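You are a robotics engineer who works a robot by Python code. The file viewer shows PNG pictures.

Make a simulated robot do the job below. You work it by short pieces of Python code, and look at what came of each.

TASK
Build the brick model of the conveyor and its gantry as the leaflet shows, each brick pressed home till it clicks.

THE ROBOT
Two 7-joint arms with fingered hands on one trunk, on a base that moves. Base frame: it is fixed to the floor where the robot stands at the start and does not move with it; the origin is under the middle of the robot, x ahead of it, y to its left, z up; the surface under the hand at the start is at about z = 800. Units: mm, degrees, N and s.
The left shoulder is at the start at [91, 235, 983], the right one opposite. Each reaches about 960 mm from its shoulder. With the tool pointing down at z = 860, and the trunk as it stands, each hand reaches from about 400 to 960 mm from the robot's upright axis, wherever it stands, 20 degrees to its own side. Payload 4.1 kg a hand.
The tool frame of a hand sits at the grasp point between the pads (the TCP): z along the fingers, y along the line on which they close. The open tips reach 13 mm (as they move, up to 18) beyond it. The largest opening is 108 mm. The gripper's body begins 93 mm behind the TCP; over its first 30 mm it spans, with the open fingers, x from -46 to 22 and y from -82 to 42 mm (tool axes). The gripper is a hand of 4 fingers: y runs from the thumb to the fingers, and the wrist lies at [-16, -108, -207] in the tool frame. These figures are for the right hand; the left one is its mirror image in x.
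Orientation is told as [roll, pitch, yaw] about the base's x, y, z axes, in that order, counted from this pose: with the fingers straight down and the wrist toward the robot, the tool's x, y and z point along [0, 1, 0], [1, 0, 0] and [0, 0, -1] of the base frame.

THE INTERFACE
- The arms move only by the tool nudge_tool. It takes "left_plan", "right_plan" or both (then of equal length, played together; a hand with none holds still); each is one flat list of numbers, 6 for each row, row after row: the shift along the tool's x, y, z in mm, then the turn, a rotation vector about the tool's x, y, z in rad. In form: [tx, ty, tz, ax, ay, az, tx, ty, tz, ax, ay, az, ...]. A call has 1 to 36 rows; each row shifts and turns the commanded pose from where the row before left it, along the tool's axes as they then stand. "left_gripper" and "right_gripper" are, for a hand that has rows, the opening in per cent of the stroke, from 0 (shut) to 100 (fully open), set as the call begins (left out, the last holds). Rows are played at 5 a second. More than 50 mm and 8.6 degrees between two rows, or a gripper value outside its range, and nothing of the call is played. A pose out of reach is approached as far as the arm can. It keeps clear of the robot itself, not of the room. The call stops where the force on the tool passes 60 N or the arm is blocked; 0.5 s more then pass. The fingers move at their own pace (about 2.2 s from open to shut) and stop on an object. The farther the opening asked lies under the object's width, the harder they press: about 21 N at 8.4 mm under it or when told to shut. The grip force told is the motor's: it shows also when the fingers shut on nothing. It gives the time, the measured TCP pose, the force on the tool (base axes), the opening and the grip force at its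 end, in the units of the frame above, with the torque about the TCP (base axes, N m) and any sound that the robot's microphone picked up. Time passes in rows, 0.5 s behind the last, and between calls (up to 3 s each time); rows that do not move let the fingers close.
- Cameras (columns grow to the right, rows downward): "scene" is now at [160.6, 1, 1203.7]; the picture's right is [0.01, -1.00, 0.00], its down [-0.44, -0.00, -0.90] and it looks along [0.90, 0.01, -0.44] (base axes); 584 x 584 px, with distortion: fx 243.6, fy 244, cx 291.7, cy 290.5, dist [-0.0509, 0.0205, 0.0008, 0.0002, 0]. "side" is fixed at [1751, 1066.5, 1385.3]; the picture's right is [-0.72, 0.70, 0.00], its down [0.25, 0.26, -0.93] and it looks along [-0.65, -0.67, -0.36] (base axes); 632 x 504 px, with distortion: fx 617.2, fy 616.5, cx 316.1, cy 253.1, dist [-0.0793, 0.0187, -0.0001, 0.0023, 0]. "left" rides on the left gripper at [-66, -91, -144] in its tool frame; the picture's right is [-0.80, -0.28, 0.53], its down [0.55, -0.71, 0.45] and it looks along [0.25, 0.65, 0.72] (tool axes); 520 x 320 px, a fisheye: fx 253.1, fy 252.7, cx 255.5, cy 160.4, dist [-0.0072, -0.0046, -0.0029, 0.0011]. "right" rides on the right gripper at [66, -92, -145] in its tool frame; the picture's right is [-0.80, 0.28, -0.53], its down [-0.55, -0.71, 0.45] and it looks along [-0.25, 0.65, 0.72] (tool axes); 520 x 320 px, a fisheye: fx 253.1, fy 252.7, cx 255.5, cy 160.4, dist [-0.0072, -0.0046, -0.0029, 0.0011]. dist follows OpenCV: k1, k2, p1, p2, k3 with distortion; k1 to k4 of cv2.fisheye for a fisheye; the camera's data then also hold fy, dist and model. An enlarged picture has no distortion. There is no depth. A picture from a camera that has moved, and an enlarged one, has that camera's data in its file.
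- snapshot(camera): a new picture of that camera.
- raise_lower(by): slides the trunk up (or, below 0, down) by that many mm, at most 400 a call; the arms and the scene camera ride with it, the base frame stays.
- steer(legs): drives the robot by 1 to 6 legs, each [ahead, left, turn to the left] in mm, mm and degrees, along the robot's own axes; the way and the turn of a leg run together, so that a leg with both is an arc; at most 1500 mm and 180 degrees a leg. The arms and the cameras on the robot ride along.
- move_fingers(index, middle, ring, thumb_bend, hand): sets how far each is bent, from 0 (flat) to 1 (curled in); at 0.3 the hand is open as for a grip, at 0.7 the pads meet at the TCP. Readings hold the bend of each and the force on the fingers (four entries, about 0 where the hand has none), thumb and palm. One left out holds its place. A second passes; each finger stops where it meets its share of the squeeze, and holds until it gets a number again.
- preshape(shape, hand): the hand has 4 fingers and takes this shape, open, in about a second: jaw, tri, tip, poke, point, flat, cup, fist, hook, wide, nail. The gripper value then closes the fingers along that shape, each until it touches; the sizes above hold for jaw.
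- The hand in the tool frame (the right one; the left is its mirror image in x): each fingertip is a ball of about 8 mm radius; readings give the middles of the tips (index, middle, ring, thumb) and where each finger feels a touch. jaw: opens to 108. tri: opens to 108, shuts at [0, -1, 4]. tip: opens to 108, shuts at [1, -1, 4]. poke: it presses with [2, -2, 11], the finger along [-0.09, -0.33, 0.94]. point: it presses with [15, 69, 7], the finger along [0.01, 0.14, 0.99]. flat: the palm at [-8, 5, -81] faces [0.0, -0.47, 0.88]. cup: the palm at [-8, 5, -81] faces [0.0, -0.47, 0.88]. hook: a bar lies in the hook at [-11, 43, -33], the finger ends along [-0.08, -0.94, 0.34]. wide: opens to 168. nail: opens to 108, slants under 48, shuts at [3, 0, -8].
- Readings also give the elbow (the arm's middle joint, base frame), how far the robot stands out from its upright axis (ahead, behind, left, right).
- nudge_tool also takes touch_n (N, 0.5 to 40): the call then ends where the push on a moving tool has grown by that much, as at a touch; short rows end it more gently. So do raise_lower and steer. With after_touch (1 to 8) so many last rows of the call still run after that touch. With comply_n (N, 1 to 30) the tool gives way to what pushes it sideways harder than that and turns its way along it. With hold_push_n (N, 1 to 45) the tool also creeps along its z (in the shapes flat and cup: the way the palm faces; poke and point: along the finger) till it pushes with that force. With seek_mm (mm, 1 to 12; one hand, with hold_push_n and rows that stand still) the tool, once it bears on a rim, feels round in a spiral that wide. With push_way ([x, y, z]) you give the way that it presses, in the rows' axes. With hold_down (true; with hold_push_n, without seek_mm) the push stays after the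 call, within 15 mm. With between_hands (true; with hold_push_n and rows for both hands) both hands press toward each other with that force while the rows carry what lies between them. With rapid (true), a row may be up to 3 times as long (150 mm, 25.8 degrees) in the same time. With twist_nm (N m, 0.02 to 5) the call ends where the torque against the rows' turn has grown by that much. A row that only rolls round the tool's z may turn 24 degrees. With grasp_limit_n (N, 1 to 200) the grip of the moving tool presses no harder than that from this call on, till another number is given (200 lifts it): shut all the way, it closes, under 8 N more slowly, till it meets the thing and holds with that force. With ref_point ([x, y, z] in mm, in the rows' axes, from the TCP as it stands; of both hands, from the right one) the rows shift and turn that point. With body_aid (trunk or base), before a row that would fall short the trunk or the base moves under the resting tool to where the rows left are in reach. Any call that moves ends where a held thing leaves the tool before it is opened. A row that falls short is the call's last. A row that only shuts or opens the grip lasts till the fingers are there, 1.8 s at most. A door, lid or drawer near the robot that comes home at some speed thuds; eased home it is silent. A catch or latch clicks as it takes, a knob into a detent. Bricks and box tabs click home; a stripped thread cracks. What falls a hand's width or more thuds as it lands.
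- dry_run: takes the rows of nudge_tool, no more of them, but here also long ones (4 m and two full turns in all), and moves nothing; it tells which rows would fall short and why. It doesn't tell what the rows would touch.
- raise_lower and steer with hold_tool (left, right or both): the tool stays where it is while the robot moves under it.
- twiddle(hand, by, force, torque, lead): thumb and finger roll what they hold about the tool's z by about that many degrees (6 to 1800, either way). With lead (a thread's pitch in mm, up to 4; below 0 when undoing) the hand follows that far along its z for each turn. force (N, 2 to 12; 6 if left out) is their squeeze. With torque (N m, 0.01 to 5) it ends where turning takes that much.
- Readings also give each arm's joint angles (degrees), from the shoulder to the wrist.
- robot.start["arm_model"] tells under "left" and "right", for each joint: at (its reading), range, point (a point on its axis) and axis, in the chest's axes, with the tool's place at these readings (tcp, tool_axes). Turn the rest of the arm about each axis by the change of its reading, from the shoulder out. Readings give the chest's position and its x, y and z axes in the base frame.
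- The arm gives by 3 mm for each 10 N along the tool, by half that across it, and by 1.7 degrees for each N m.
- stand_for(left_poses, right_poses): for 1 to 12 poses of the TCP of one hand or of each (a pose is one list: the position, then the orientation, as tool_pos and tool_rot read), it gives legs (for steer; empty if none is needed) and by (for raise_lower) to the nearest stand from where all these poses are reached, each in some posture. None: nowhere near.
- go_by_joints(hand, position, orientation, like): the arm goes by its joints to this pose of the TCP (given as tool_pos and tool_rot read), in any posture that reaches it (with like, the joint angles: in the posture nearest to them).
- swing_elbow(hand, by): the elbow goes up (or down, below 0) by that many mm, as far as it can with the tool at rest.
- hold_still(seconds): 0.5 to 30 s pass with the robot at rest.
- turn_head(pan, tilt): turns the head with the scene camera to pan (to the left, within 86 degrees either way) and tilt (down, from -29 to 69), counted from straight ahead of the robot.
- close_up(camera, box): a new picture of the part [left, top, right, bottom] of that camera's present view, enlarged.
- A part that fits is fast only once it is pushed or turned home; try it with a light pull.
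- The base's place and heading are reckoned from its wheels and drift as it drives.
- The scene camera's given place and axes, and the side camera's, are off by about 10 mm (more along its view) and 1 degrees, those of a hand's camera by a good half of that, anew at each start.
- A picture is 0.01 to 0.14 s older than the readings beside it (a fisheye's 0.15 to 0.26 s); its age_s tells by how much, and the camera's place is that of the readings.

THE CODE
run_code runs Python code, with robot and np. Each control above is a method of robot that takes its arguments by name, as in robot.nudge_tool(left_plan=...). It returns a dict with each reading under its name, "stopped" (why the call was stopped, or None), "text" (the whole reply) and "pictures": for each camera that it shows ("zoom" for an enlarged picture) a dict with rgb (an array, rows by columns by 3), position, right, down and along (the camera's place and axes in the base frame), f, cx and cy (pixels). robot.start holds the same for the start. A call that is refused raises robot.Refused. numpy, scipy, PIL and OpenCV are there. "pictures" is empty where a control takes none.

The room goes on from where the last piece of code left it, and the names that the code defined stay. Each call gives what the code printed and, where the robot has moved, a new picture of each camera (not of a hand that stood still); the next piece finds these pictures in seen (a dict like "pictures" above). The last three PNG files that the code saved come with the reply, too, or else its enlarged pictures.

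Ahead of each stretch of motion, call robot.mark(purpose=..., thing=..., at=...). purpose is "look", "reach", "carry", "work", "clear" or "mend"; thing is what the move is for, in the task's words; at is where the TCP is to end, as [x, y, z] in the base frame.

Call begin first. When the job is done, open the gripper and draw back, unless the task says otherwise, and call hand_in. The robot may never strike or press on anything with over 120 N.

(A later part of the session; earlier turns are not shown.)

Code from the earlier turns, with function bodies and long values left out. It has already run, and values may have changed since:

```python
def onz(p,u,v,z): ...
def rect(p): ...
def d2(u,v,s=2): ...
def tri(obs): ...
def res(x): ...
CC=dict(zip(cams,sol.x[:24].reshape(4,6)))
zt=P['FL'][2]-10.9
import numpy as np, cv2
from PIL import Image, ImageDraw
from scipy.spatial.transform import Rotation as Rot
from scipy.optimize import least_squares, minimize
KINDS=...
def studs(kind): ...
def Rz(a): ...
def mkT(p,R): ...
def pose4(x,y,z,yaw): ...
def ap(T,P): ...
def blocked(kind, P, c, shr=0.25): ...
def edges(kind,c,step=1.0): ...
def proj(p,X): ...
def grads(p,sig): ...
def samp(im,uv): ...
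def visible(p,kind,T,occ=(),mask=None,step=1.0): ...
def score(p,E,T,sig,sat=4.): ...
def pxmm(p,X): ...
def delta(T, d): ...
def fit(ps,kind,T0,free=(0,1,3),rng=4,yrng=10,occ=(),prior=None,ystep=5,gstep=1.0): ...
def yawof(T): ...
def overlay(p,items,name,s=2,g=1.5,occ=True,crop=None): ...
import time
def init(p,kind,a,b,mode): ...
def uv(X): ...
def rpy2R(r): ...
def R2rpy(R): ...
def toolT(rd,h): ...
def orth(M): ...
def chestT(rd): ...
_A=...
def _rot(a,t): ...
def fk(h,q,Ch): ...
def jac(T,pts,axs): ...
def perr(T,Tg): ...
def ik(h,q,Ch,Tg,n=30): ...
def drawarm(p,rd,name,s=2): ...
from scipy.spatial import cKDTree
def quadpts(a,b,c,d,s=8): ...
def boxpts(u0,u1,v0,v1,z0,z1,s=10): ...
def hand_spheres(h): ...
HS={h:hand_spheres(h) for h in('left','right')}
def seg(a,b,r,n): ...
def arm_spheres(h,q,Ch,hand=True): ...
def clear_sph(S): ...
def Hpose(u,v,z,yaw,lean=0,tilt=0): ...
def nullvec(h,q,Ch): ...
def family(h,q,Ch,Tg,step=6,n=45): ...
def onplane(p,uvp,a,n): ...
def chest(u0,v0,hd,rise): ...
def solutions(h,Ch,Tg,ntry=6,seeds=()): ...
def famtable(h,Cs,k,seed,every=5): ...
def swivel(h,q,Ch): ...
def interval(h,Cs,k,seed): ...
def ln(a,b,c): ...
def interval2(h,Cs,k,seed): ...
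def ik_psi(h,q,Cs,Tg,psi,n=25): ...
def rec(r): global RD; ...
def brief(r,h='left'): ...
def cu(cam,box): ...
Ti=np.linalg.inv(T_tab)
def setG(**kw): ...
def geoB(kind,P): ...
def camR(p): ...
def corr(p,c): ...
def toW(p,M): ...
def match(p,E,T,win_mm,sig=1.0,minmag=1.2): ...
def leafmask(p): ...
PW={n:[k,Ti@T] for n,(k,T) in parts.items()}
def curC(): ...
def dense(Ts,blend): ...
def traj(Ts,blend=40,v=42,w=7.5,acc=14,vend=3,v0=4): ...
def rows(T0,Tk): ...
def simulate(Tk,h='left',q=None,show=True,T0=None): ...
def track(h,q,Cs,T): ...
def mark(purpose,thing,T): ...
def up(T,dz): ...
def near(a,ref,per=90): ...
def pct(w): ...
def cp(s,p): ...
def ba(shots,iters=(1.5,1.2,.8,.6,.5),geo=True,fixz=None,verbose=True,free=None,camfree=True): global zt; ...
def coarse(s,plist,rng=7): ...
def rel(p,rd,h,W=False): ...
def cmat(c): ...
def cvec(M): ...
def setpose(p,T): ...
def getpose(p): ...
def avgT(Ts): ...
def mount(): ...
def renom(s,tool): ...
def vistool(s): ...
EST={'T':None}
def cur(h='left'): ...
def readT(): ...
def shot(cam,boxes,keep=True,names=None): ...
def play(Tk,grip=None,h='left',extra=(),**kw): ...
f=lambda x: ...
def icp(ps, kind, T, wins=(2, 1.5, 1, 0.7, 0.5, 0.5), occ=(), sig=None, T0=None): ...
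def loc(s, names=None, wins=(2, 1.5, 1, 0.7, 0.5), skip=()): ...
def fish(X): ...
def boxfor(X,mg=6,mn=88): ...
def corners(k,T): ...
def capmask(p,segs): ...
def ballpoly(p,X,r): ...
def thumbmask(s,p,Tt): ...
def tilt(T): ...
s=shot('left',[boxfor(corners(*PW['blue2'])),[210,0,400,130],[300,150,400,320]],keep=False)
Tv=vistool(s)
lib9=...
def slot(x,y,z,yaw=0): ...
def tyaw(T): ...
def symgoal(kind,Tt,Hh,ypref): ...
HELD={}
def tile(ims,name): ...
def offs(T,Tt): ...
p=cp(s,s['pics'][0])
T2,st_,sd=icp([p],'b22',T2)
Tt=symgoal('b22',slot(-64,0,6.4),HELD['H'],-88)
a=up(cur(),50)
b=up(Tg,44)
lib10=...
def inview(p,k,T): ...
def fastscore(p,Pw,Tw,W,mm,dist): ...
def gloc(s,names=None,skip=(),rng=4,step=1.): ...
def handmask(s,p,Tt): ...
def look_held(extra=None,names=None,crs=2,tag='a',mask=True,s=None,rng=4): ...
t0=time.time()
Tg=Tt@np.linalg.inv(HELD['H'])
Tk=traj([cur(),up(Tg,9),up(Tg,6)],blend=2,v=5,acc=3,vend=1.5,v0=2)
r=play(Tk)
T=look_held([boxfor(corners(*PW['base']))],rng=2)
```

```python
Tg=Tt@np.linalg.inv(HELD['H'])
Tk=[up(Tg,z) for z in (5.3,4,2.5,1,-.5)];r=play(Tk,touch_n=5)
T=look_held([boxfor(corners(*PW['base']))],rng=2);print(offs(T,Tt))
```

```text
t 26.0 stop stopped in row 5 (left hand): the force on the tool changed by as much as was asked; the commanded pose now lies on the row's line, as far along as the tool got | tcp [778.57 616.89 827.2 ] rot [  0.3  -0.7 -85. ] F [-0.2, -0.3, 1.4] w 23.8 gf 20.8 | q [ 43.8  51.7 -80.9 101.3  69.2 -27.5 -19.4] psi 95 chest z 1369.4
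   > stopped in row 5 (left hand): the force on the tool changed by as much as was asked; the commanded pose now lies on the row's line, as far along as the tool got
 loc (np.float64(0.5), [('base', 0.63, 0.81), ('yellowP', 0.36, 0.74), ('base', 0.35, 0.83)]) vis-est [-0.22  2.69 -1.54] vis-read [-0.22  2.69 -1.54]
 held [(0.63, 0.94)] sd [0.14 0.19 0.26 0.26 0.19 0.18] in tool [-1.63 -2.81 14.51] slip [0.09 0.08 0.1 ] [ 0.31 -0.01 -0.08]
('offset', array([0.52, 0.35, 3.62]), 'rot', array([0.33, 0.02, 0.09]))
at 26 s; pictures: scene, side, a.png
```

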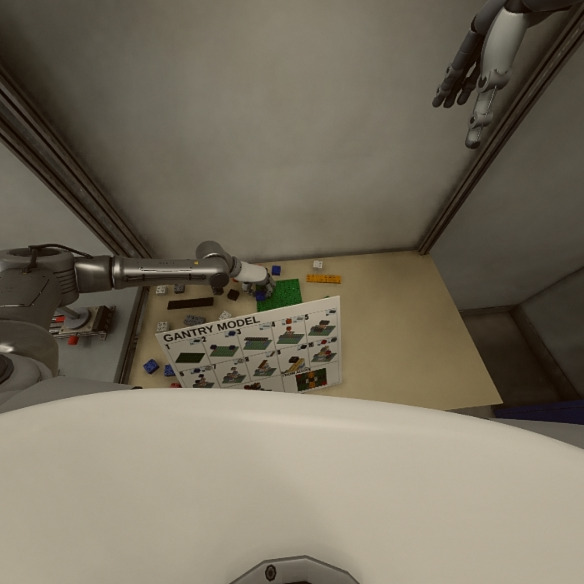

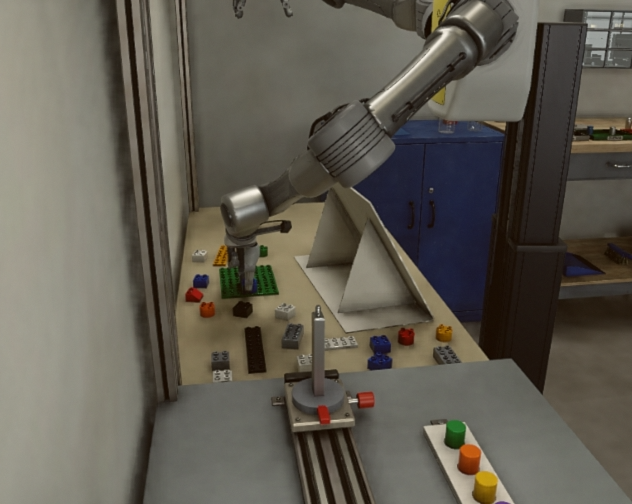

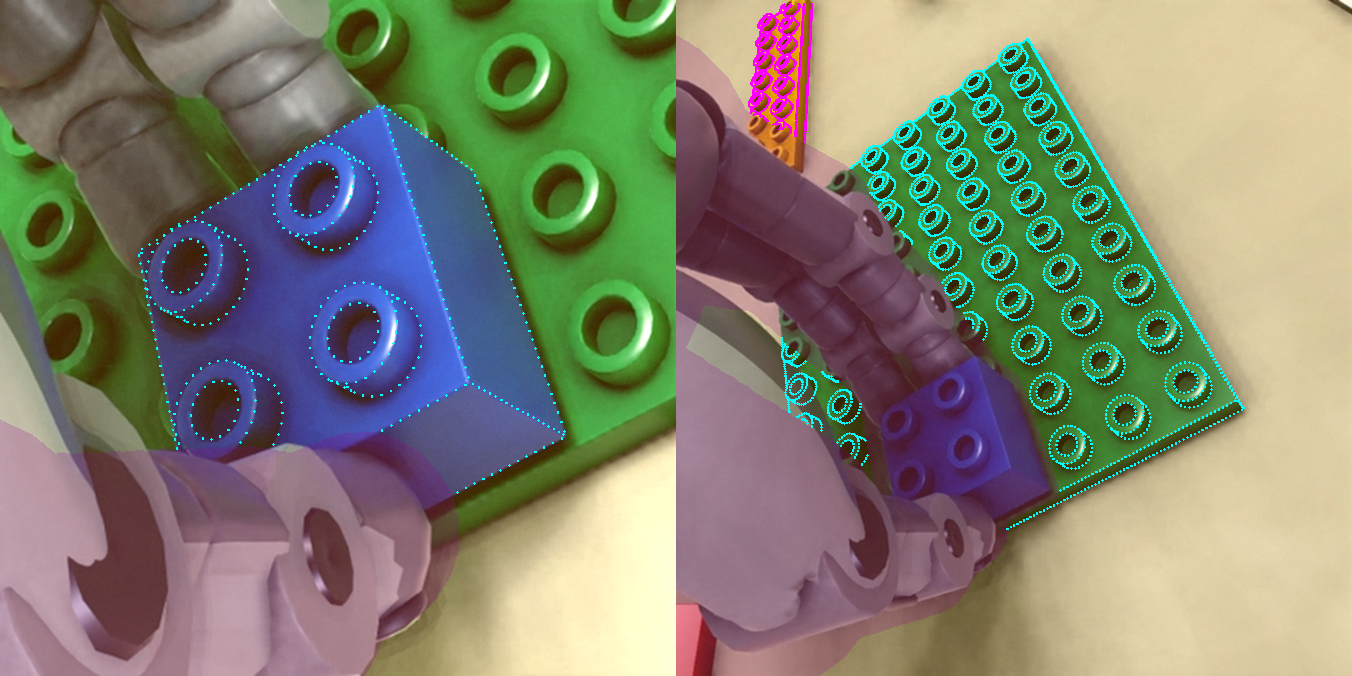

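```python
mark('work','blue brick',Tg)
r=play([cur()]*5,hold_push_n=25);print(r['left_finger forces'],r['left_fingertips'],r.get('left_mean force'))
T=look_held([boxfor(corners(*PW['base']))],rng=3);print(offs(T,Tt))
```

```text
t 27.5 stop None | tcp [779.46 615.81 822.2 ] rot [  0.6  -1.1 -85. ] F [-0.9, 4.9, 24.3] w 24.7 gf 21.1 | q [ 43.7  51.  -81.  100.   70.2 -26.8 -20.7] psi 95 chest z 1369.8
   > heard: click
[18.2, 9.0, 0.1, 0.0, 23.8, 0.0] [[-9.9, 16.9, 3.7], [9.6, 17.6, 2.9], [26.7, -5.0, -70.1], [0.4, -23.1, 3.2]] [0.19, 2.53, 17.4]
 loc (np.float64(0.5), [('base', 0.72, 0.82), ('yellowP', 0.36, 0.73), ('base', 0.36, 0.84)]) vis-est [-1.13  2.8  -0.78] vis-read [-1.13  2.8  -0.78]
 held [(0.56, 0.94)] sd [0.15 0.21 0.26 0.27 0.19 0.18] in tool [-1.52 -3.77 13.17] slip [ 0.98 -0.04  1.34] [-0.16 -0.26 -0.15]
('offset', array([0.45, 0.31, 0.69]), 'rot', array([-0.08,  0.12, -0.02]))
at 27 s; pictures: scene, left, side, a.png
```

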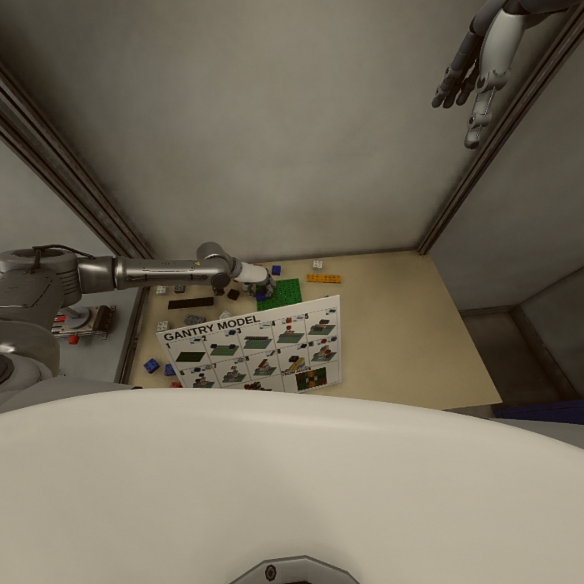

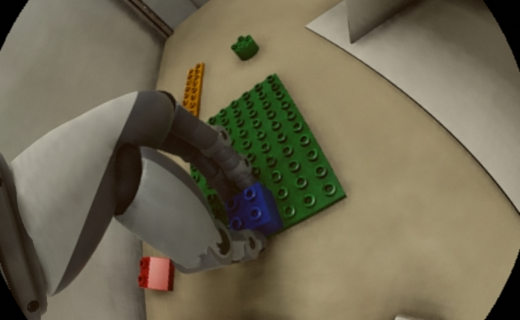

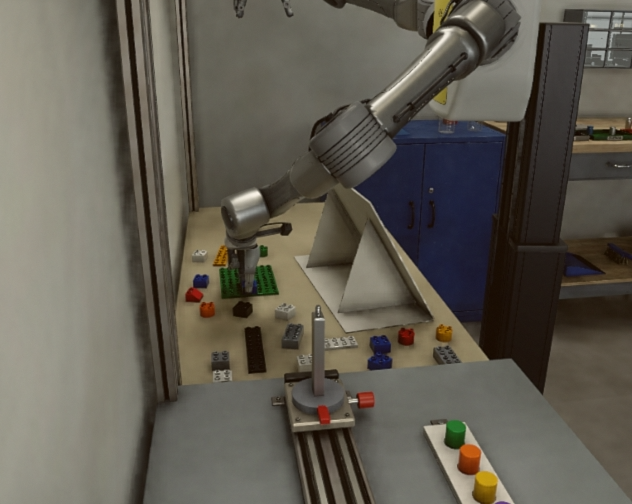

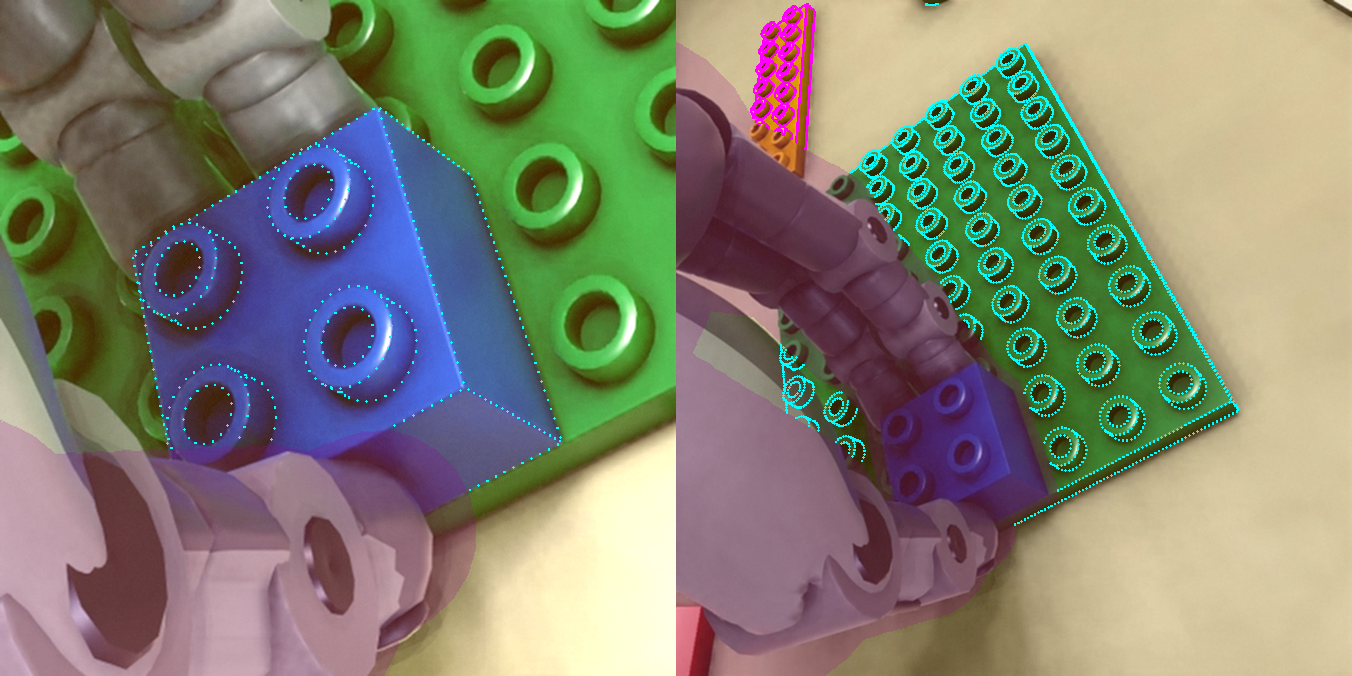

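```python
r=rec(robot.hold_still(seconds=0.5));brief(r);print(r.get('left_mean force'),r['left_finger forces'])
PW['blue2']=['b22',Tt.copy()];PLACED={'blue2':np.linalg.inv(PW['base'][1])@Tt}
k,T=PW['blue1']
for lean,yw in((12,-99.7),(8,-99.7),(0,-9.7)):
    Tg=Hpose(T[0,3],T[1,3],zt+19,yw,lean);Tk=traj([cur(),up(cur(),45),up(Tg,45),Tg],blend=20);print(lean,yw);Q,_=simulate(Tk)
    Tg2=Hpose(781,493,826,-88 if yw<-50 else 2,lean);simulate(traj([Tg,up(Tg,45),up(Tg2,40),Tg2],blend=20),q=Q[-1])
```

```text
t 28.0 stop None | tcp [779.51 615.73 822.1 ] rot [  0.6  -1.1 -85. ] F [0.0, 3.6, 25.0] w 24.7 gf 20.9 | q [ 43.7  51.  -81.  100.   70.2 -26.8 -20.7] psi 95 chest z 1369.7
[-0.32, 4.21, 24.8] [18.2, 8.8, 0.1, 0.1, 23.8, 0.1]
12 -99.7
sim n 8 err 0.0 worst {'leaf': (94, 0), 'nb': (177, 4), 'wall': (22, 5)} q [ 54.  38. -80.  77.  94. -31. -59.] psi [95, 95, 96, 97, 97, 96, 96, 95, 95] maxdq 12.0
sim n 8 err 0.0 worst {'leaf': (48, 5), 'nb': (176, 2), 'wall': (22, 0)} q [ 44.  37. -82.  96.  37. -32.   2.] psi [96, 96, 97, 92, 84, 80, 79, 79, 79] maxdq 22.0
8 -99.7
sim n 8 err 0.0 worst {'leaf': (94, 0), 'nb': (177, 4), 'wall': (9, 5)} q [ 54.  36. -78.  73. 100. -36. -63.] psi [95, 95, 96, 98, 97, 96, 95, 95, 95] maxdq 14.0
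sim n 8 err 0.0 worst {'leaf': (59, 5), 'nb': (176, 2), 'wall': (9, 0)} q [ 49.  37. -86.  95.  45. -29.   1.] psi [95, 96, 98, 97, 90, 85, 85, 85, 85] maxdq 24.0
0 -9.7
sim n 16 err 0.0 worst {'leaf': (-48, 15), 'nb': (181, 4), 'wall': (6, 15)} q [ 29.  23. -54.  82.   5. -61.  62.] psi [95, 87, 71, 57, 47, 46, 46] maxdq 12.0
sim n 8 err 0.0 worst {'leaf': (-60, 4), 'nb': (221, 1), 'wall': (6, 0)} q [ 23.  13. -58.  90. -10. -80.  78.] psi [46, 46, 43, 38, 34, 32, 32, 32, 32] maxdq 7.0
at 28 s; pictures: scene, side
```

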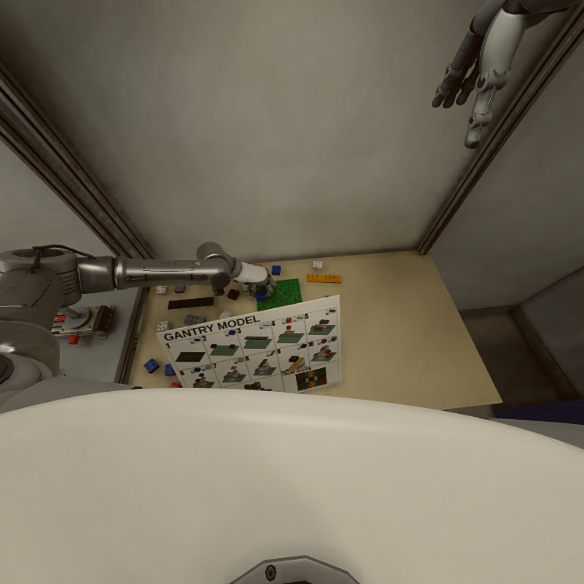

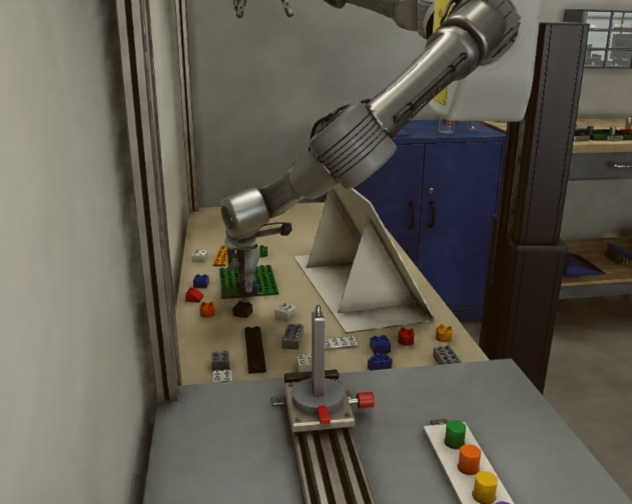

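```python
def way(Ts,q=None,**kw):
    Tk=traj(Ts,**kw);Q,w=simulate(Tk,q=q);return Tk,Q[-1]
k,T=PW['blue4'];print(T[:3,3],yawof(T));Tg=Hpose(T[0,3],T[1,3],zt+19,near(yawof(T),-50))
c=cur();Tk,q1=way([c,up(c,50),Hpose(745,900,880,-70),up(Tg,45)],blend=[25,90]);_,q2=way([up(Tg,45),Tg],q=q1)
Tp=Hpose(781,490,826,-86)
_,q3=way([Tg,up(Tg,55),Hpose(745,900,885,-70),up(Tp,55),up(Tp,10)],blend=[25,90,30],q=q2)
# then black plate
k,T=PW['blackP'];Tb=Hpose(T[0,3],T[1,3],zt+5,near(yawof(T),0))
_,q4=way([Tp,up(Tp,55),Hpose(790,720,880,-70),up(Tb,45)],blend=[25,60],q=q3)
```

```text
[562.   965.   801.09] 130.85750840312966
sim n 16 err 0.0 worst {'leaf': (91, 4), 'nb': (48, 15), 'wall': (116, 1)} q [-37.  83. -28. 121.  38.  -5.   6.] psi [95, 101, 115, 129, 129, 128, 128] maxdq 35.0
sim n 4 err 0.0 worst {'leaf': (123, 0), 'nb': (30, 3), 'wall': (327, 3)} q [-30.  79. -36. 115.  38.  -4.   3.] psi [128, 127, 127, 127, 127] maxdq 3.0
sim n 19 err 0.0 worst {'leaf': (75, 9), 'nb': (31, 0), 'wall': (107, 17)} q [ 59.  37. -98.  94.  60. -21.   5.] psi [127, 131, 144, 123, 107, 101, 100, 100] maxdq 34.0
sim n 19 err 0.0 worst {'leaf': (38, 16), 'nb': (113, 18), 'wall': (102, 10)} q [  3.  62. -45. 110.   7. -50.  74.] psi [100, 101, 109, 101, 92, 86, 84, 84] maxdq 9.0
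at 28 s; pictures: none, as the robot has not moved
```

```python
Cs=curC()
def fam2(k,every=3):
    q,e=ik('left',np.array([0,60,-45,110,40,-40,10.]),Cs,Hpose(*k),60);f=family('left',q,Cs,Hpose(*k),n=40)
    for q in f[::every]:
        s=swivel('left',q,Cs)
        if 50<s<135 and q[5]<12:
            c=clear_sph(arm_spheres('left',q,Cs));print('   psi',round(s),np.round(q).astype(int),{a:round(b) for a,b in c.items()})
for n,k in {'blue4':(562,965,820,-49),'blue4b':(562,965,820,41),'blue3':(546,900,820,-87),'whiteP':(618,875,806,-87),'greyL2':(438,970,820,-88),'yellow':(413,876,820,-60),'red':(489,879,820,-67),'greyL1':(704,846,820,-106)}.items(): print(n);fam2(k)
```

```text
blue4
   psi 53 [-31  24  20 117  63 -72 -57] {'leaf': 127, 'nb': 30, 'wall': 327}
   psi 67 [-35  34  13 117  66 -61 -52] {'leaf': 128, 'nb': 30, 'wall': 327}
   psi 80 [-37  44   5 117  69 -50 -47] {'leaf': 128, 'nb': 30, 'wall': 327}
   psi 93 [-38  54  -2 117  70 -38 -42] {'leaf': 130, 'nb': 30, 'wall': 327}
   psi 106 [-38  63 -11 117  70 -27 -36] {'leaf': 132, 'nb': 30, 'wall': 327}
   psi 116 [-35  70 -20 117  66 -18 -28] {'leaf': 135, 'nb': 30, 'wall': 327}
   psi 123 [-32  75 -28 117  57 -11 -17] {'leaf': 135, 'nb': 30, 'wall': 327}
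   psi 126 [-30  78 -34 115  47  -6  -6] {'leaf': 135, 'nb': 30, 'wall': 327}
   psi 128 [-29  79 -38 114  35  -3   6] {'leaf': 135, 'nb': 30, 'wall': 327}
   psi 128 [-28  79 -40 111  22   0  19] {'leaf': 135, 'nb': 30, 'wall': 327}
   psi 128 [-28  79 -40 109   9   2  31] {'leaf': 135, 'nb': 30, 'wall': 327}
   psi 127 [-28  78 -40 106  -3   4  43] {'leaf': 135, 'nb': 30, 'wall': 327}
   psi 125 [-29  77 -38 104 -16   7  55] {'leaf': 135, 'nb': 30, 'wall': 327}
   psi 123 [-30  75 -35 101 -28  10  67] {'leaf': 135, 'nb': 30, 'wall': 327}
blue4b
   psi 53 [-37  23  -7 120 -17 -63  68] {'leaf': 16, 'nb': 15, 'wall': 340}
   psi 66 [-37  33 -14 120 -18 -65  81] {'leaf': 16, 'nb': 15, 'wall': 340}
   psi 78 [-36  43 -22 120 -18 -66  94] {'leaf': 16, 'nb': 15, 'wall': 340}
   psi 91 [-33  53 -30 120 -17 -68 106] {'leaf': 16, 'nb': 15, 'wall': 340}
   psi 102 [-28  62 -40 121 -17 -69 117] {'leaf': 16, 'nb': 15, 'wall': 340}
   psi 113 [-21  69 -51 121 -16 -70 127] {'leaf': 16, 'nb': 15, 'wall': 340}
   psi 122 [-13  74 -64 121 -16 -72 135] {'leaf': 16, 'nb': 15, 'wall': 340}
   psi 131 [ -3  77 -76 122 -16 -72 143] {'leaf': 16, 'nb': 15, 'wall': 340}
blue3
   psi 131 [ -4  83 -54 120  95 -21 -70] {'leaf': 68, 'nb': 85, 'wall': 349}
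   psi 123 [-13  79 -41 120  92 -28 -69] {'leaf': 68, 'nb': 85, 'wall': 349}
   psi 113 [-20  73 -29 119  88 -36 -69] {'leaf': 68, 'nb': 85, 'wall': 349}
   psi 101 [-26  65 -18 119  85 -47 -70] {'leaf': 68, 'nb': 85, 'wall': 349}
   psi 89 [-28  56  -9 119  81 -58 -71] {'leaf': 68, 'nb': 85, 'wall': 349}
   psi 75 [-29  46  -1 119  77 -69 -74] {'leaf': 68, 'nb': 85, 'wall': 350}
   psi 62 [-28  35   6 118  72 -81 -77] {'leaf': 68, 'nb': 85, 'wall': 350}
whiteP
   psi 133 [ 24  80 -79 113 106 -18 -72] {'leaf': 66, 'nb': 105, 'wall': 277}
   psi 125 [ 15  79 -67 113 100 -23 -68] {'leaf': 65, 'nb': 105, 'wall': 277}
   psi 117 [  5  76 -54 112  95 -29 -66] {'leaf': 65, 'nb': 106, 'wall': 276}
   psi 108 [ -3  72 -42 112  91 -36 -66] {'leaf': 65, 'nb': 106, 'wall': 276}
   psi 97 [ -9  65 -30 112  86 -45 -66] {'leaf': 65, 'nb': 106, 'wall': 276}
   psi 85 [-14  57 -19 111  82 -56 -67] {'leaf': 65, 'nb': 105, 'wall': 276}
   psi 72 [-16  48 -10 111  77 -66 -69] {'leaf': 65, 'nb': 105, 'wall': 277}
   psi 58 [-17  38  -1 111  72 -77 -72] {'leaf': 66, 'nb': 105, 'wall': 277}
greyL2
yellow
   psi 50 [-44   0  25 132  56 -87 -80] {'leaf': 11, 'nb': 112, 'wall': 479}
   psi 63 [-49   9  17 132  59 -77 -74] {'leaf': 11, 'nb': 112, 'wall': 479}
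   psi 76 [-52  19  10 132  60 -66 -68] {'leaf': 11, 'nb': 112, 'wall': 479}
   psi 88 [-54  29   3 131  60 -54 -62] {'leaf': 11, 'nb': 112, 'wall': 479}
   psi 101 [-55  40  -4 131  59 -43 -55] {'leaf': 11, 'nb': 112, 'wall': 479}
   psi 112 [-54  49 -12 131  55 -33 -47] {'leaf': 11, 'nb': 112, 'wall': 479}
   psi 121 [-53  56 -19 130  48 -25 -38] {'leaf': 11, 'nb': 112, 'wall': 479}
   psi 127 [-51  62 -25 129  38 -18 -27] {'leaf': 11, 'nb': 112, 'wall': 479}
   psi 132 [-49  65 -30 127  28 -14 -15] {'leaf': 11, 'nb': 112, 'wall': 479}
   psi 134 [-47  66 -27 111 -68  11  84] {'leaf': 11, 'nb': 89, 'wall': 479}
red
   psi 55 [-38  19  13 127  60 -78 -68] {'leaf': 28, 'nb': 107, 'wall': 407}
   psi 69 [-41  30   6 128  63 -67 -63] {'leaf': 28, 'nb': 107, 'wall': 407}
   psi 82 [-42  40  -2 128  64 -55 -57] {'leaf': 28, 'nb': 107, 'wall': 407}
   psi 94 [-42  50  -9 128  63 -44 -51] {'leaf': 28, 'nb': 107, 'wall': 407}
   psi 106 [-40  60 -17 127  61 -33 -44] {'leaf': 28, 'nb': 107, 'wall': 407}
   psi 115 [-37  67 -26 127  56 -24 -36] {'leaf': 28, 'nb': 107, 'wall': 407}
   psi 122 [-34  72 -34 126  48 -18 -26] {'leaf': 28, 'nb': 107, 'wall': 407}
   psi 127 [-31  75 -41 125  37 -12 -15] {'leaf': 28, 'nb': 107, 'wall': 407}
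   psi 130 [-28  77 -46 123  26  -9  -3] {'leaf': 28, 'nb': 107, 'wall': 407}
   psi 132 [-26  78 -50 121  14  -6   9] {'leaf': 28, 'nb': 107, 'wall': 407}
   psi 133 [-24  79 -52 119   2  -3  22] {'leaf': 28, 'nb': 107, 'wall': 407}
   psi 134 [-24  79 -53 116 -10  -1  34] {'leaf': 28, 'nb': 107, 'wall': 407}
   psi 133 [-24  79 -52 114 -23   2  47] {'leaf': 28, 'nb': 103, 'wall': 407}
   psi 132 [-24  78 -50 111 -35   4  59] {'leaf': 28, 'nb': 95, 'wall': 407}
   psi 131 [-26  77 -46 109 -47   8  71] {'leaf': 28, 'nb': 89, 'wall': 407}
   psi 127 [-29  75 -40 108 -59  12  82] {'leaf': 28, 'nb': 87, 'wall': 407}
greyL1
   psi 131 [ 48  71 -93  97 128 -34 -97] {'leaf': 102, 'nb': 115, 'wall': 158}
   psi 123 [ 40  72 -82  99 120 -38 -91] {'leaf': 102, 'nb': 114, 'wall': 157}
   psi 115 [ 31  71 -69  99 112 -44 -87] {'leaf': 102, 'nb': 113, 'wall': 156}
   psi 106 [ 23  68 -57  99 105 -50 -84] {'leaf': 102, 'nb': 112, 'wall': 156}
   psi 95 [ 15  64 -45  99  99 -57 -82] {'leaf': 102, 'nb': 112, 'wall': 155}
   psi 84 [  9  58 -33  99  93 -66 -81] {'leaf': 102, 'nb': 112, 'wall': 155}
   psi 71 [  5  51 -22  99  86 -75 -81] {'leaf': 102, 'nb': 112, 'wall': 155}
   psi 58 [  2  43 -12  99  79 -85 -82] {'leaf': 95, 'nb': 112, 'wall': 156}
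at 28 s; pictures: none, as the robot has not moved
```

```python
lib11=r'''
def partcloud(skip=()):
    C=[]
    for n,(k,T) in PW.items():
        if n in skip: continue
        nx,ny,h,t=KINDS[k];C.append(ap(T,boxpts(-nx*8,nx*8,-ny*8,ny*8,0,h+4.4,6)))
    return cKDTree(np.vstack(C))
def heldsph():
    if not HELD.get('kind'): return np.zeros((0,4))
    nx,ny,h,t=KINDS[HELD['kind']];g=np.array([[x,y,0] for x in np.linspace(-nx*8,nx*8,nx+1) for y in np.linspace(-ny*8,ny*8,3)])
    return np.c_[ap(HELD['H'],g),np.zeros(len(g))]
def evalpath(Tk,q,Cs,pc,A,B):
    Q=[q];cl={'leaf':1e9,'nb':1e9,'wall':1e9,'parts':1e9};em=0;hs=np.vstack([HS['left'][HS['left'][:,2]>-30],heldsph()]);Tp=A
    for T in Tk:
        q,e=ik('left',q,Cs,T,12);em=max(em,e);Q.append(q)
        for k,c in clear_sph(arm_spheres('left',q,Cs)).items(): cl[k]=min(cl[k],c)
        for f in(.5,1):
            X=T.copy();X[:3,3]=Tp[:3,3]*(1-f)+T[:3,3]*f
            if min(np.linalg.norm(X[:2,3]-A[:2,3]),np.linalg.norm(X[:2,3]-B[:2,3]))>7:
                cl['parts']=min(cl['parts'],float((pc.query(ap(X,hs[:,:3]))[0]-hs[:,3]).min()))
        Tp=T
    return np.array(Q),cl,em
def simC():
    Cs=curC();Cs[:3,3]+=cur()[:3,3]-fk('left',np.array(RD['left_joint angles']),Cs)[0][:3,3];return Cs
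def plan(pre,mids,post,psi=95,q=None,blend=None,n=70,v=42,wpsi=1.,seed=0,**kw):
    # pre/post: fixed poses; mids: (u,v,z,yaw) tuples whose yaw, lean, tilt and place may be varied
    Cs=simC();q=np.array(RD['left_joint angles']) if q is None else q;pc=partcloud();rs=np.random.RandomState(seed)
    bl=blend or [22]*(len(pre)-1)+[90]*len(mids)+[22]*(len(post)-1);lo,hi=_A['left']['rng'].T
    def mk(x):
        x=x.reshape(-1,6);return traj(pre+[Hpose(m[0]+d[0]*25,m[1]+d[1]*25,m[2]+d[2]*15,m[3]+d[3]*20,d[4]*8,d[5]*8) for m,d in zip(mids,x)]+post,blend=bl,v=v,**kw)
    def cost(x):
        Tk=mk(x);Q,cl,em=evalpath(Tk,q,Cs,pc,pre[0],post[-1]);ps=swivel('left',Q[-1],Cs);dq=np.abs(np.diff(Q,axis=0)).max()
        c=.25*(x**2).sum()+.25*len(Tk)+em*3+wpsi*((ps-psi)/6)**2+(max(0,Q[:,5].max()+20)/4)**2+(max(0,dq-13)/3)**2+(max(0,40-cl['leaf'])/5)**2+(max(0,30-cl['nb'])/5)**2+(max(0,30-cl['wall'])/5)**2+(max(0,14-cl['parts'])/2)**2
        c+=((np.maximum(0,6-np.minimum(Q-lo,hi-Q).min(0))/2)**2).sum()
        return c,Tk,Q,cl,em,ps,dq
    x=np.zeros(6*len(mids));best=cost(x);sg=.7
    for i in range(n if mids else 0):
        y=x+rs.randn(len(x))*sg*(rs.rand(len(x))<.5);r=cost(y)
        if r[0]<best[0]: x,best=y,r;sg=min(1,sg*1.15)
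        else: sg=max(.2,sg*.97)
    c,Tk,Q,cl,em,ps,dq=best
    print('plan n',len(Tk),'x',x.round(1),'clear',{k:round(v) for k,v in cl.items()},'err',round(em,1),'psi',round(ps),'J6max',round(Q[:,5].max()),'dq',round(dq),'q',Q[-1].round())
    return Tk,Q[-1],cl
'''
open('lib11.py','w').write(lib11);exec(lib11)
HELD.clear();t0=time.time()
c=cur();Tk,q1,cl=plan([c,up(c,50)],[(745,900,880,-70)],[up(Tg,45)],psi=95,n=120);print(time.time()-t0)
```

```text
plan n 17 x [ 0.6  1.1 -1.2  2.1 -1.8 -0.5] clear {'leaf': 73, 'nb': 48, 'wall': 115, 'parts': 23} err 0.0 psi 129 J6max -4 dq 10 q [-37.  84. -29. 120.  32.  -4.  12.]
14.324496030807495
at 28 s; pictures: none, as the robot has not moved
```

```python
lib11=lib11.replace("(max(0,Q[:,5].max()+20)/4)**2","wj*(max(0,Q[:,5].max()+20)/4)**2").replace("wpsi=1.,","wpsi=1.,wj=1.,");open('lib11.py','w').write(lib11);exec(lib11)
c=cur()
Tk,q1,cl=plan([c,up(c,50)],[(745,900,880,-60)],[up(Tg,45)],psi=120,n=60,wpsi=.05,wj=.05)
mark('clear','blue brick',up(c,50))
EST['T']=up(c,-7.5);r=play([up(c,-3),c]);EST['T']=c
if abs(r['left_wrist_force'][2])<8:
    mark('reach','blue brick',Tg);r=play([c]+Tk,grip=pct(48))
```

```text
plan n 15 x [-0.3 -0.  -0.2  0.4 -0.  -0.3] clear {'leaf': 59, 'nb': 48, 'wall': 116, 'parts': 24} err 0.0 psi 129 J6max -3 dq 12 q [-36.  84. -30. 119.  28.  -3.  15.]
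t 28.9 stop None | tcp [780.13 615.55 823.6 ] rot [  0.7  -1.2 -85. ] F [-0.4, -1.5, 7.2] w 24.6 gf 21.1 | q [ 43.6  51.3 -80.8 100.5  69.7 -26.8 -20.4] psi 95 chest z 1368.7
t 34.6 stop None | tcp [563.06 962.82 863.7 ] rot [  0.    0.3 -49.1] F [0.4, 0.0, -0.5] w 48.0 gf 0.0 | q [-36.3  83.5 -29.8 119.5  29.3  -3.5  13.8] psi 128 chest z 1369.4
at 35 s; pictures: scene, left, side
```

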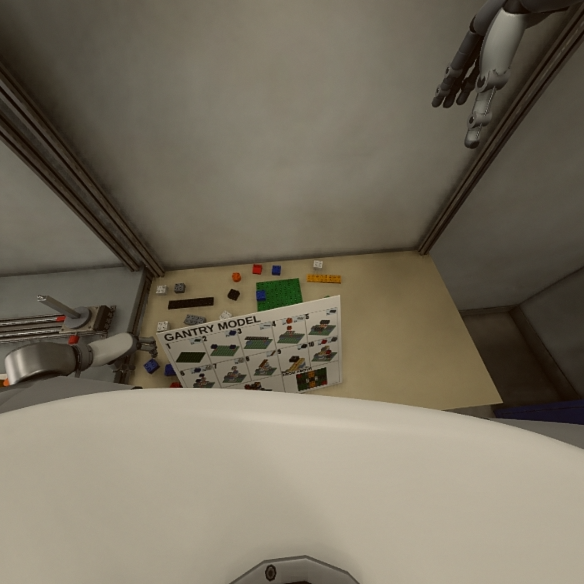

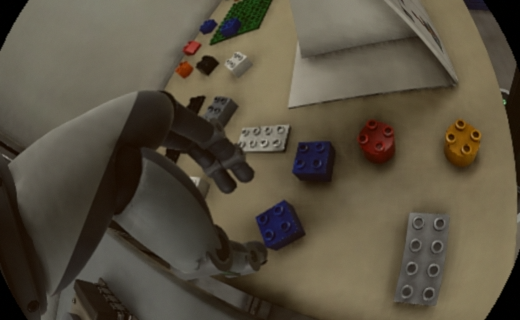

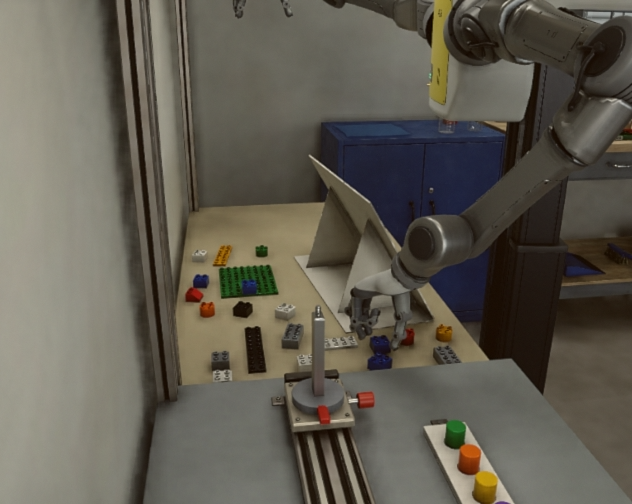

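```python
lib12=r'''
def look(names,boxes=None,tag='a',refit=(),rng=4,keep=True,show=True):
    bx=boxes or [boxfor(corners(*PW[n])) for n in names]
    s=shot('left',bx,keep=False);s['c']=cvec(np.linalg.inv(s['tool']@mount())@cur()@mount())*.5;Tv=vistool(s)
    for p in s['pics']: p['mask']=handmask(s,cp(s,p),Tv)|leafmask(cp(s,p))
    st=gloc(s,rng=rng);Tv=vistool(s)
    for n in refit:
        k,T=PW[n];ps=[cp(s,p) for p in s['pics']];ps=[p for p in ps if inview(p,k,T)];occ=[v for o,v in PW.items() if o!=n and np.linalg.norm(v[1][:3,3]-T[:3,3])<100]
        T1,sc=fit(ps,k,T,rng=3,yrng=0,occ=occ);T1,s2,sd=icp(ps,k,T1,wins=(.7,.5,.5),occ=occ,sig=[5,5,.01,.01,.01,5]);PW[n][1]=T1
        print('  refit',n,(T1-T)[:2,3],round(near(yawof(T1)-yawof(T),0,360),2),s2)
    print(' loc',st,'vis-est',Tv[:3,3]-cur()[:3,3],'vis-read',Tv[:3,3]-readT()[:3,3]);EST['T']=Tv
    s['PW']={k:[v[0],v[1].copy()] for k,v in PW.items()};LOOKS.append(s)
    if show: tile([overlay(cp(s,q),list(PW.values()),None,s=1.2,g=1.7) for q in s['pics'][:3]],tag+'.png')
    return s
'''
LOOKS=[];open('lib12.py','w').write(lib12);exec(lib12)
s=look(None,boxes=[boxfor(corners(*PW['blue4'])),[230,105,345,195],[345,105,490,185],[385,200,465,315],[170,0,290,125]],refit=['blue4','blue3','red','yellow','greyL2'])
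tile([overlay(cp(s,q),list(PW.values()),None,s=1.2,g=1.7) for q in s['pics'][3:]],'b.png')
```

```text
refit blue4 [0.05 0.04] 0.25 [(0.61, 0.92)]
  refit blue3 [ 0.07 -0.15] 0.31 [(0.43, 0.77)]
  refit red [ 0.06 -0.11] -0.35 [(0.38, 0.81)]
  refit yellow [0.12 0.22] -0.26 [(0.53, 0.81)]
  refit greyL2 [0.05 0.1 ] 0.32 [(0.62, 0.7), (0.75, 0.89)]
 loc (np.float64(0.48), [('blue4', 0.62, 0.92), ('greyL1', 0.58, 0.95), ('whiteP', 0.47, 0.79), ('blue3', 0.65, 0.75), ('red', 0.36, 0.79), ('yellow', 0.47, 0.71), ('greyL2', 0.55, 0.66), ('greyL2', 0.77, 0.85), ('white1', 0.2, 0.34), ('blue1', 0.42, 0.65), ('orange', 0.46, 0.69), ('black', 0.31, 0.72), ('white2', 0.43, 0.8), ('greyL1', 0.3, 0.84), ('blackP', 0.39, 0.8), ('yellowP', 0.87, 0.59), ('base', 0.44, 0.68), ('slope', 0.24, 0.67), ('blue2', 0.47, 0.71)]) vis-est [-0.22  0.58 -1.54] vis-read [-1.27  2.76 -0.15]
at 35 s; pictures: a.png, b.png
```

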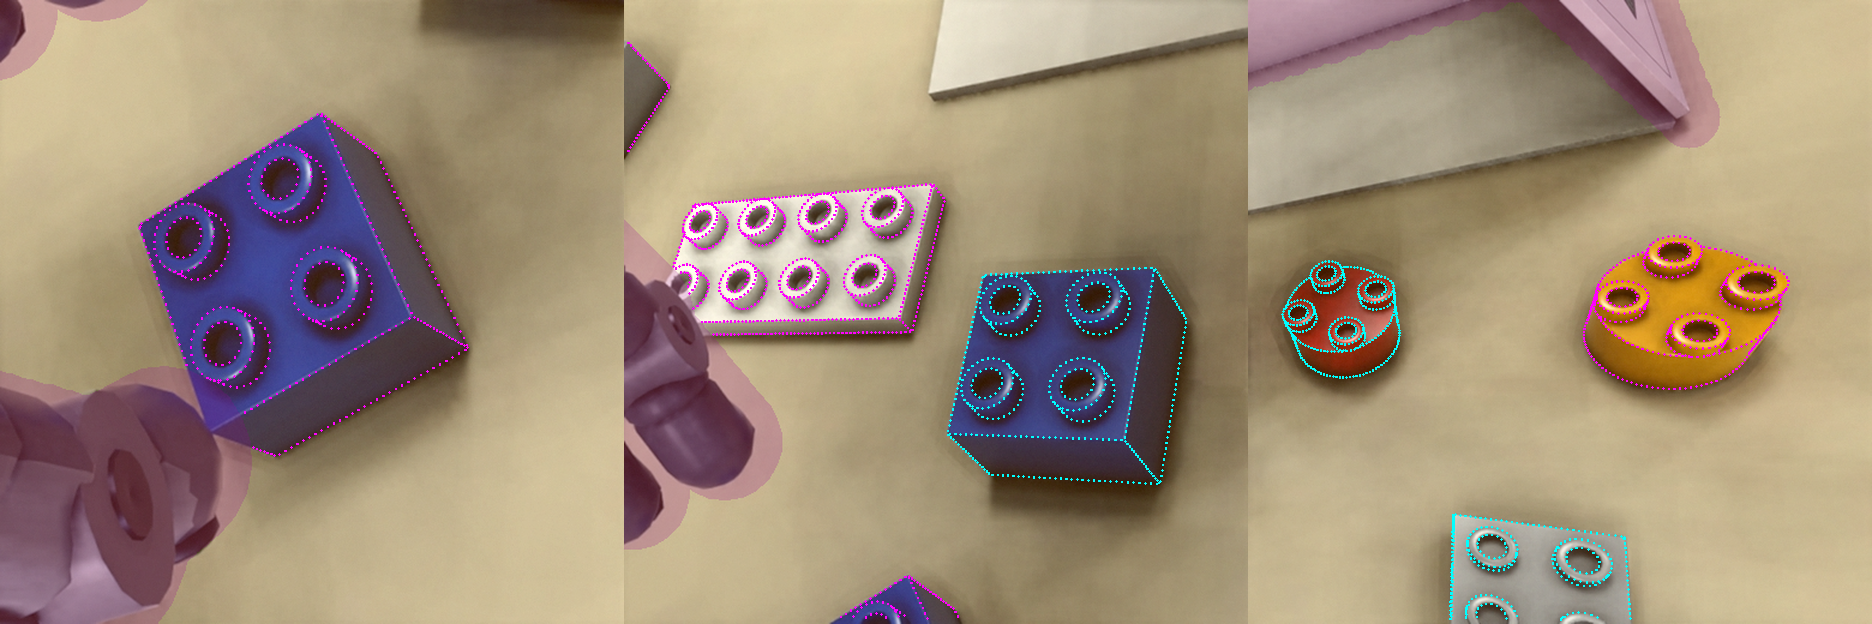

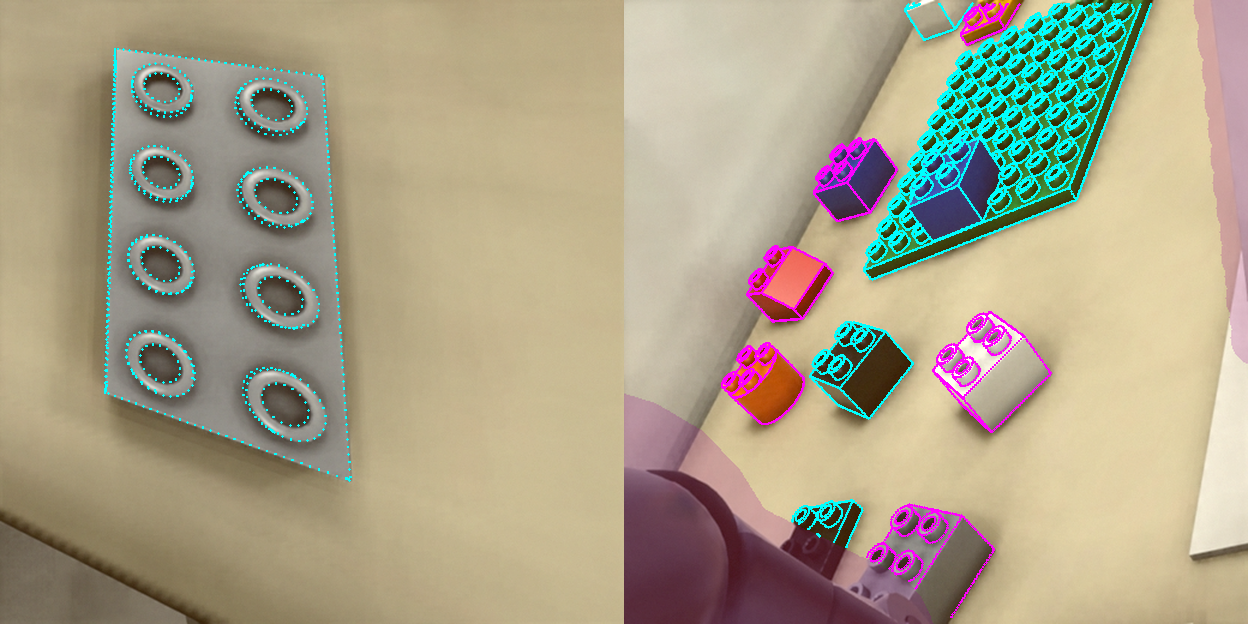

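```python
lib13=r'''
VOFF=np.array([-.9,2.5,-.4])
def cur(h='left'):
    if h=='left':
        if EST['T'] is not None: return EST['T'].copy()
        T=readT();T[:3,3]+=VOFF;return T
    return Ti@toolT(RD,h)
def grasp_pose(name,ypref,dz=18.5,lean=0,per=90,off=(0,0),y0=2.5,yaw=None):
    k,T=PW[name];yw=near(yawof(T),ypref,per) if yaw is None else yaw;c=ap(T,[off[0],off[1],0]);Tg=Hpose(c[0],c[1],zt+dz-4,yw,lean)
    return Tg@mkT([-.3,y0,-4],np.eye(3))
def take(name):
    k,T=PW.pop(name);HELD.clear();HELD.update(name=name,kind=k,H=np.linalg.inv(cur())@T)
def aim(Tt,ypref):
    HELD['goal']=symgoal(HELD['kind'],Tt,HELD['H'],ypref);return HELD['goal']@np.linalg.inv(HELD['H'])
def debias(T,f=1.005):
    c=(cur()@mount())[:3,3];Q=T.copy();Q[:3,3]=c+(T[:3,3]-c)*f;return Q
def see_held(f=1.005,extra=None,**kw):
    T=look_held(extra if extra is not None else [boxfor(corners(*PW['base']))],**kw);T=debias(T,f);HELD['H']=np.linalg.inv(cur())@T
    if 'goal' in HELD: print(offs(T,HELD['goal']))
    return T
def insert(force=22,depth=16,step=2.,z0=7.):
    Tg=HELD['goal']@np.linalg.inv(HELD['H']);dz=cur()[2,3]-Tg[2,3]
    zs=[(dz+z0)/2,z0,z0-1.5] if dz>z0+1.5 else [dz,dz-.7]
    zs+=list(np.arange(zs[-1]-step,-depth,-step))
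    mark('work',HELD.get('label',HELD['name']),Tg);return play([up(Tg,z) for z in zs],touch_n=force)
def done():
    n=HELD['name'];PW[n]=[HELD['kind'],HELD['goal'].copy()];PLACED[n]=np.linalg.inv(PW['base'][1])@HELD['goal'];HELD.clear()
'''
open('lib13.py','w').write(lib13);exec(lib13)
Tg=grasp_pose('blue4',-50);Tk=traj([cur(),up(Tg,22),Tg],blend=12,v=22,acc=8,vend=2);simulate(Tk);r=play(Tk)
take('blue4');Tp=aim(slot(64,0,6.4),-88);c=cur()
Tk,q1,cl=plan([c,up(c,55)],[(750,895,885,-70)],[up(Tp,55),up(Tp,11)],psi=100,n=80,wpsi=.3,wj=.02,blend=[25,90,35])
```

```text
sim n 5 err 0.0 worst {'leaf': (123, 0), 'nb': (32, 4), 'wall': (325, 2)} q [-29.  79. -38. 114.  30.  -3.  11.] psi [128, 127, 127, 127, 127, 127] maxdq 2.0
t 35.9 stop None | tcp [564.25 960.61 820.9 ] rot [ -0.1  -0.5 -49. ] F [-0.8, -0.2, -0.1] w 48.0 gf 0.0 | q [-29.1  78.6 -37.6 113.5  29.4  -2.2  11. ] psi 127 chest z 1369.4
plan n 19 x [ 0.1  0.   0.3  1.  -0.6 -0.9] clear {'leaf': 56, 'nb': 33, 'wall': 104, 'parts': 33} err 0.0 psi 96 J6max -1 dq 14 q [ 57.  37. -93.  94.  65. -25.  -5.]
at 36 s; pictures: scene, left, side
```

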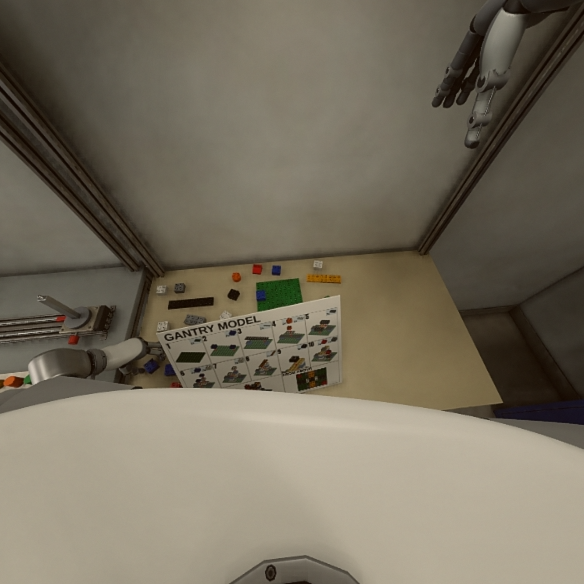

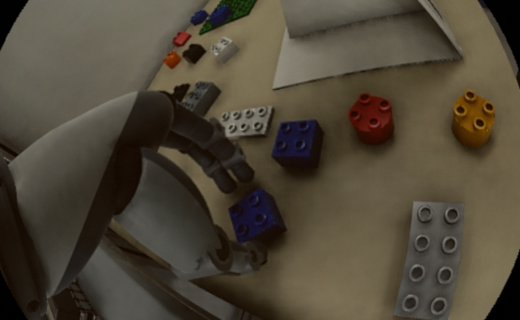

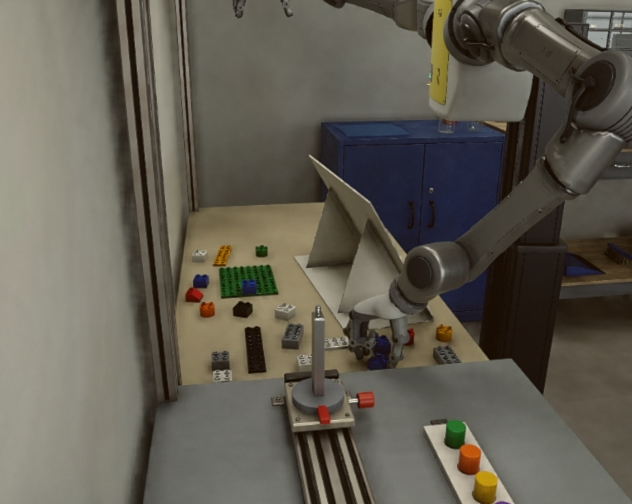

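```python
def robust(Tk,q=None,amps=(-8,8),sub=2):
    Cs=simC();q=np.array(RD['left_joint angles']) if q is None else q;T0=fk('left',q,Cs)[0];pc=partcloud();out=[]
    Ts=[];Tp=T0
    for T in Tk:
        D=Rot.from_matrix(Tp[:3,:3].T@T[:3,:3]).as_rotvec()
        for f in np.arange(1,sub+1)/sub: Ts.append(mkT(Tp[:3,3]*(1-f)+T[:3,3]*f,Tp[:3,:3]@Rot.from_rotvec(D*f).as_matrix()))
        Tp=T
    for a in amps:
        x=ik('left',q+nullvec('left',q,Cs)*a,Cs,T0)[0];Q,cl,em=evalpath(Ts,x,Cs,pc,T0,Tk[-1]);out.append((round(cl['leaf']),round(cl['nb']),round(cl['wall']),round(swivel('left',Q[-1],Cs)),round(Q[-1][5])))
    print(' robust (leaf,nb,wall,psi,J6)',out);return min(min(o[:3]) for o in out)
m=robust(Tk,amps=(-10,0,10))
if m>20:
    mark('carry','blue brick',Tp);r=play([c]+Tk,grip=0);print(r['left_finger forces'],r['left_fingertips'])
    T=see_held(crs=3)
```

```text
robust (leaf,nb,wall,psi,J6) [(58, 32, 104, 83, -35), (56, 32, 104, 95, -26), (58, 32, 104, 108, -15)]
t 42.2 stop None | tcp [783.99 489.16 841.  ] rot [  0.1  -0.4 -88. ] F [0.3, 1.1, -0.5] w 23.9 gf 21.1 | q [ 56.8  38.2 -92.4  94.9  63.6 -25.1  -3.6] psi 96 chest z 1368.4
   !! off by [ 3.01 -1.98  4.01]
[10.3, 9.6, 0.0, 0.1, 19.8, 0.0] [[-9.9, 18.3, 4.3], [8.7, 19.2, 4.4], [26.8, -4.6, -70.8], [1.2, -23.0, 2.6]]
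 loc (np.float64(0.49), [('yellowP', 1.57, 0.49), ('base', 0.8, 0.93), ('green', 0.61, 0.39), ('yellowP', 0.72, 0.37), ('base', 0.39, 0.87), ('blue2', 0.28, 0.69)]) vis-est [-2.55  0.19 -1.39] vis-read [-3.45  2.69 -1.79]
 held [(0.56, 0.92)] sd [0.13 0.21 0.27 0.26 0.2  0.17] in tool [-0.59 -2.64 18.2 ] slip [0.14 0.89 0.3 ] [-0.11 -0.87 -1.89]
('offset', array([ 0.29,  0.95, 12.71]), 'rot', array([-0.19, -0.47, -1.94]))
at 42 s; pictures: scene, left, side, a.png
```

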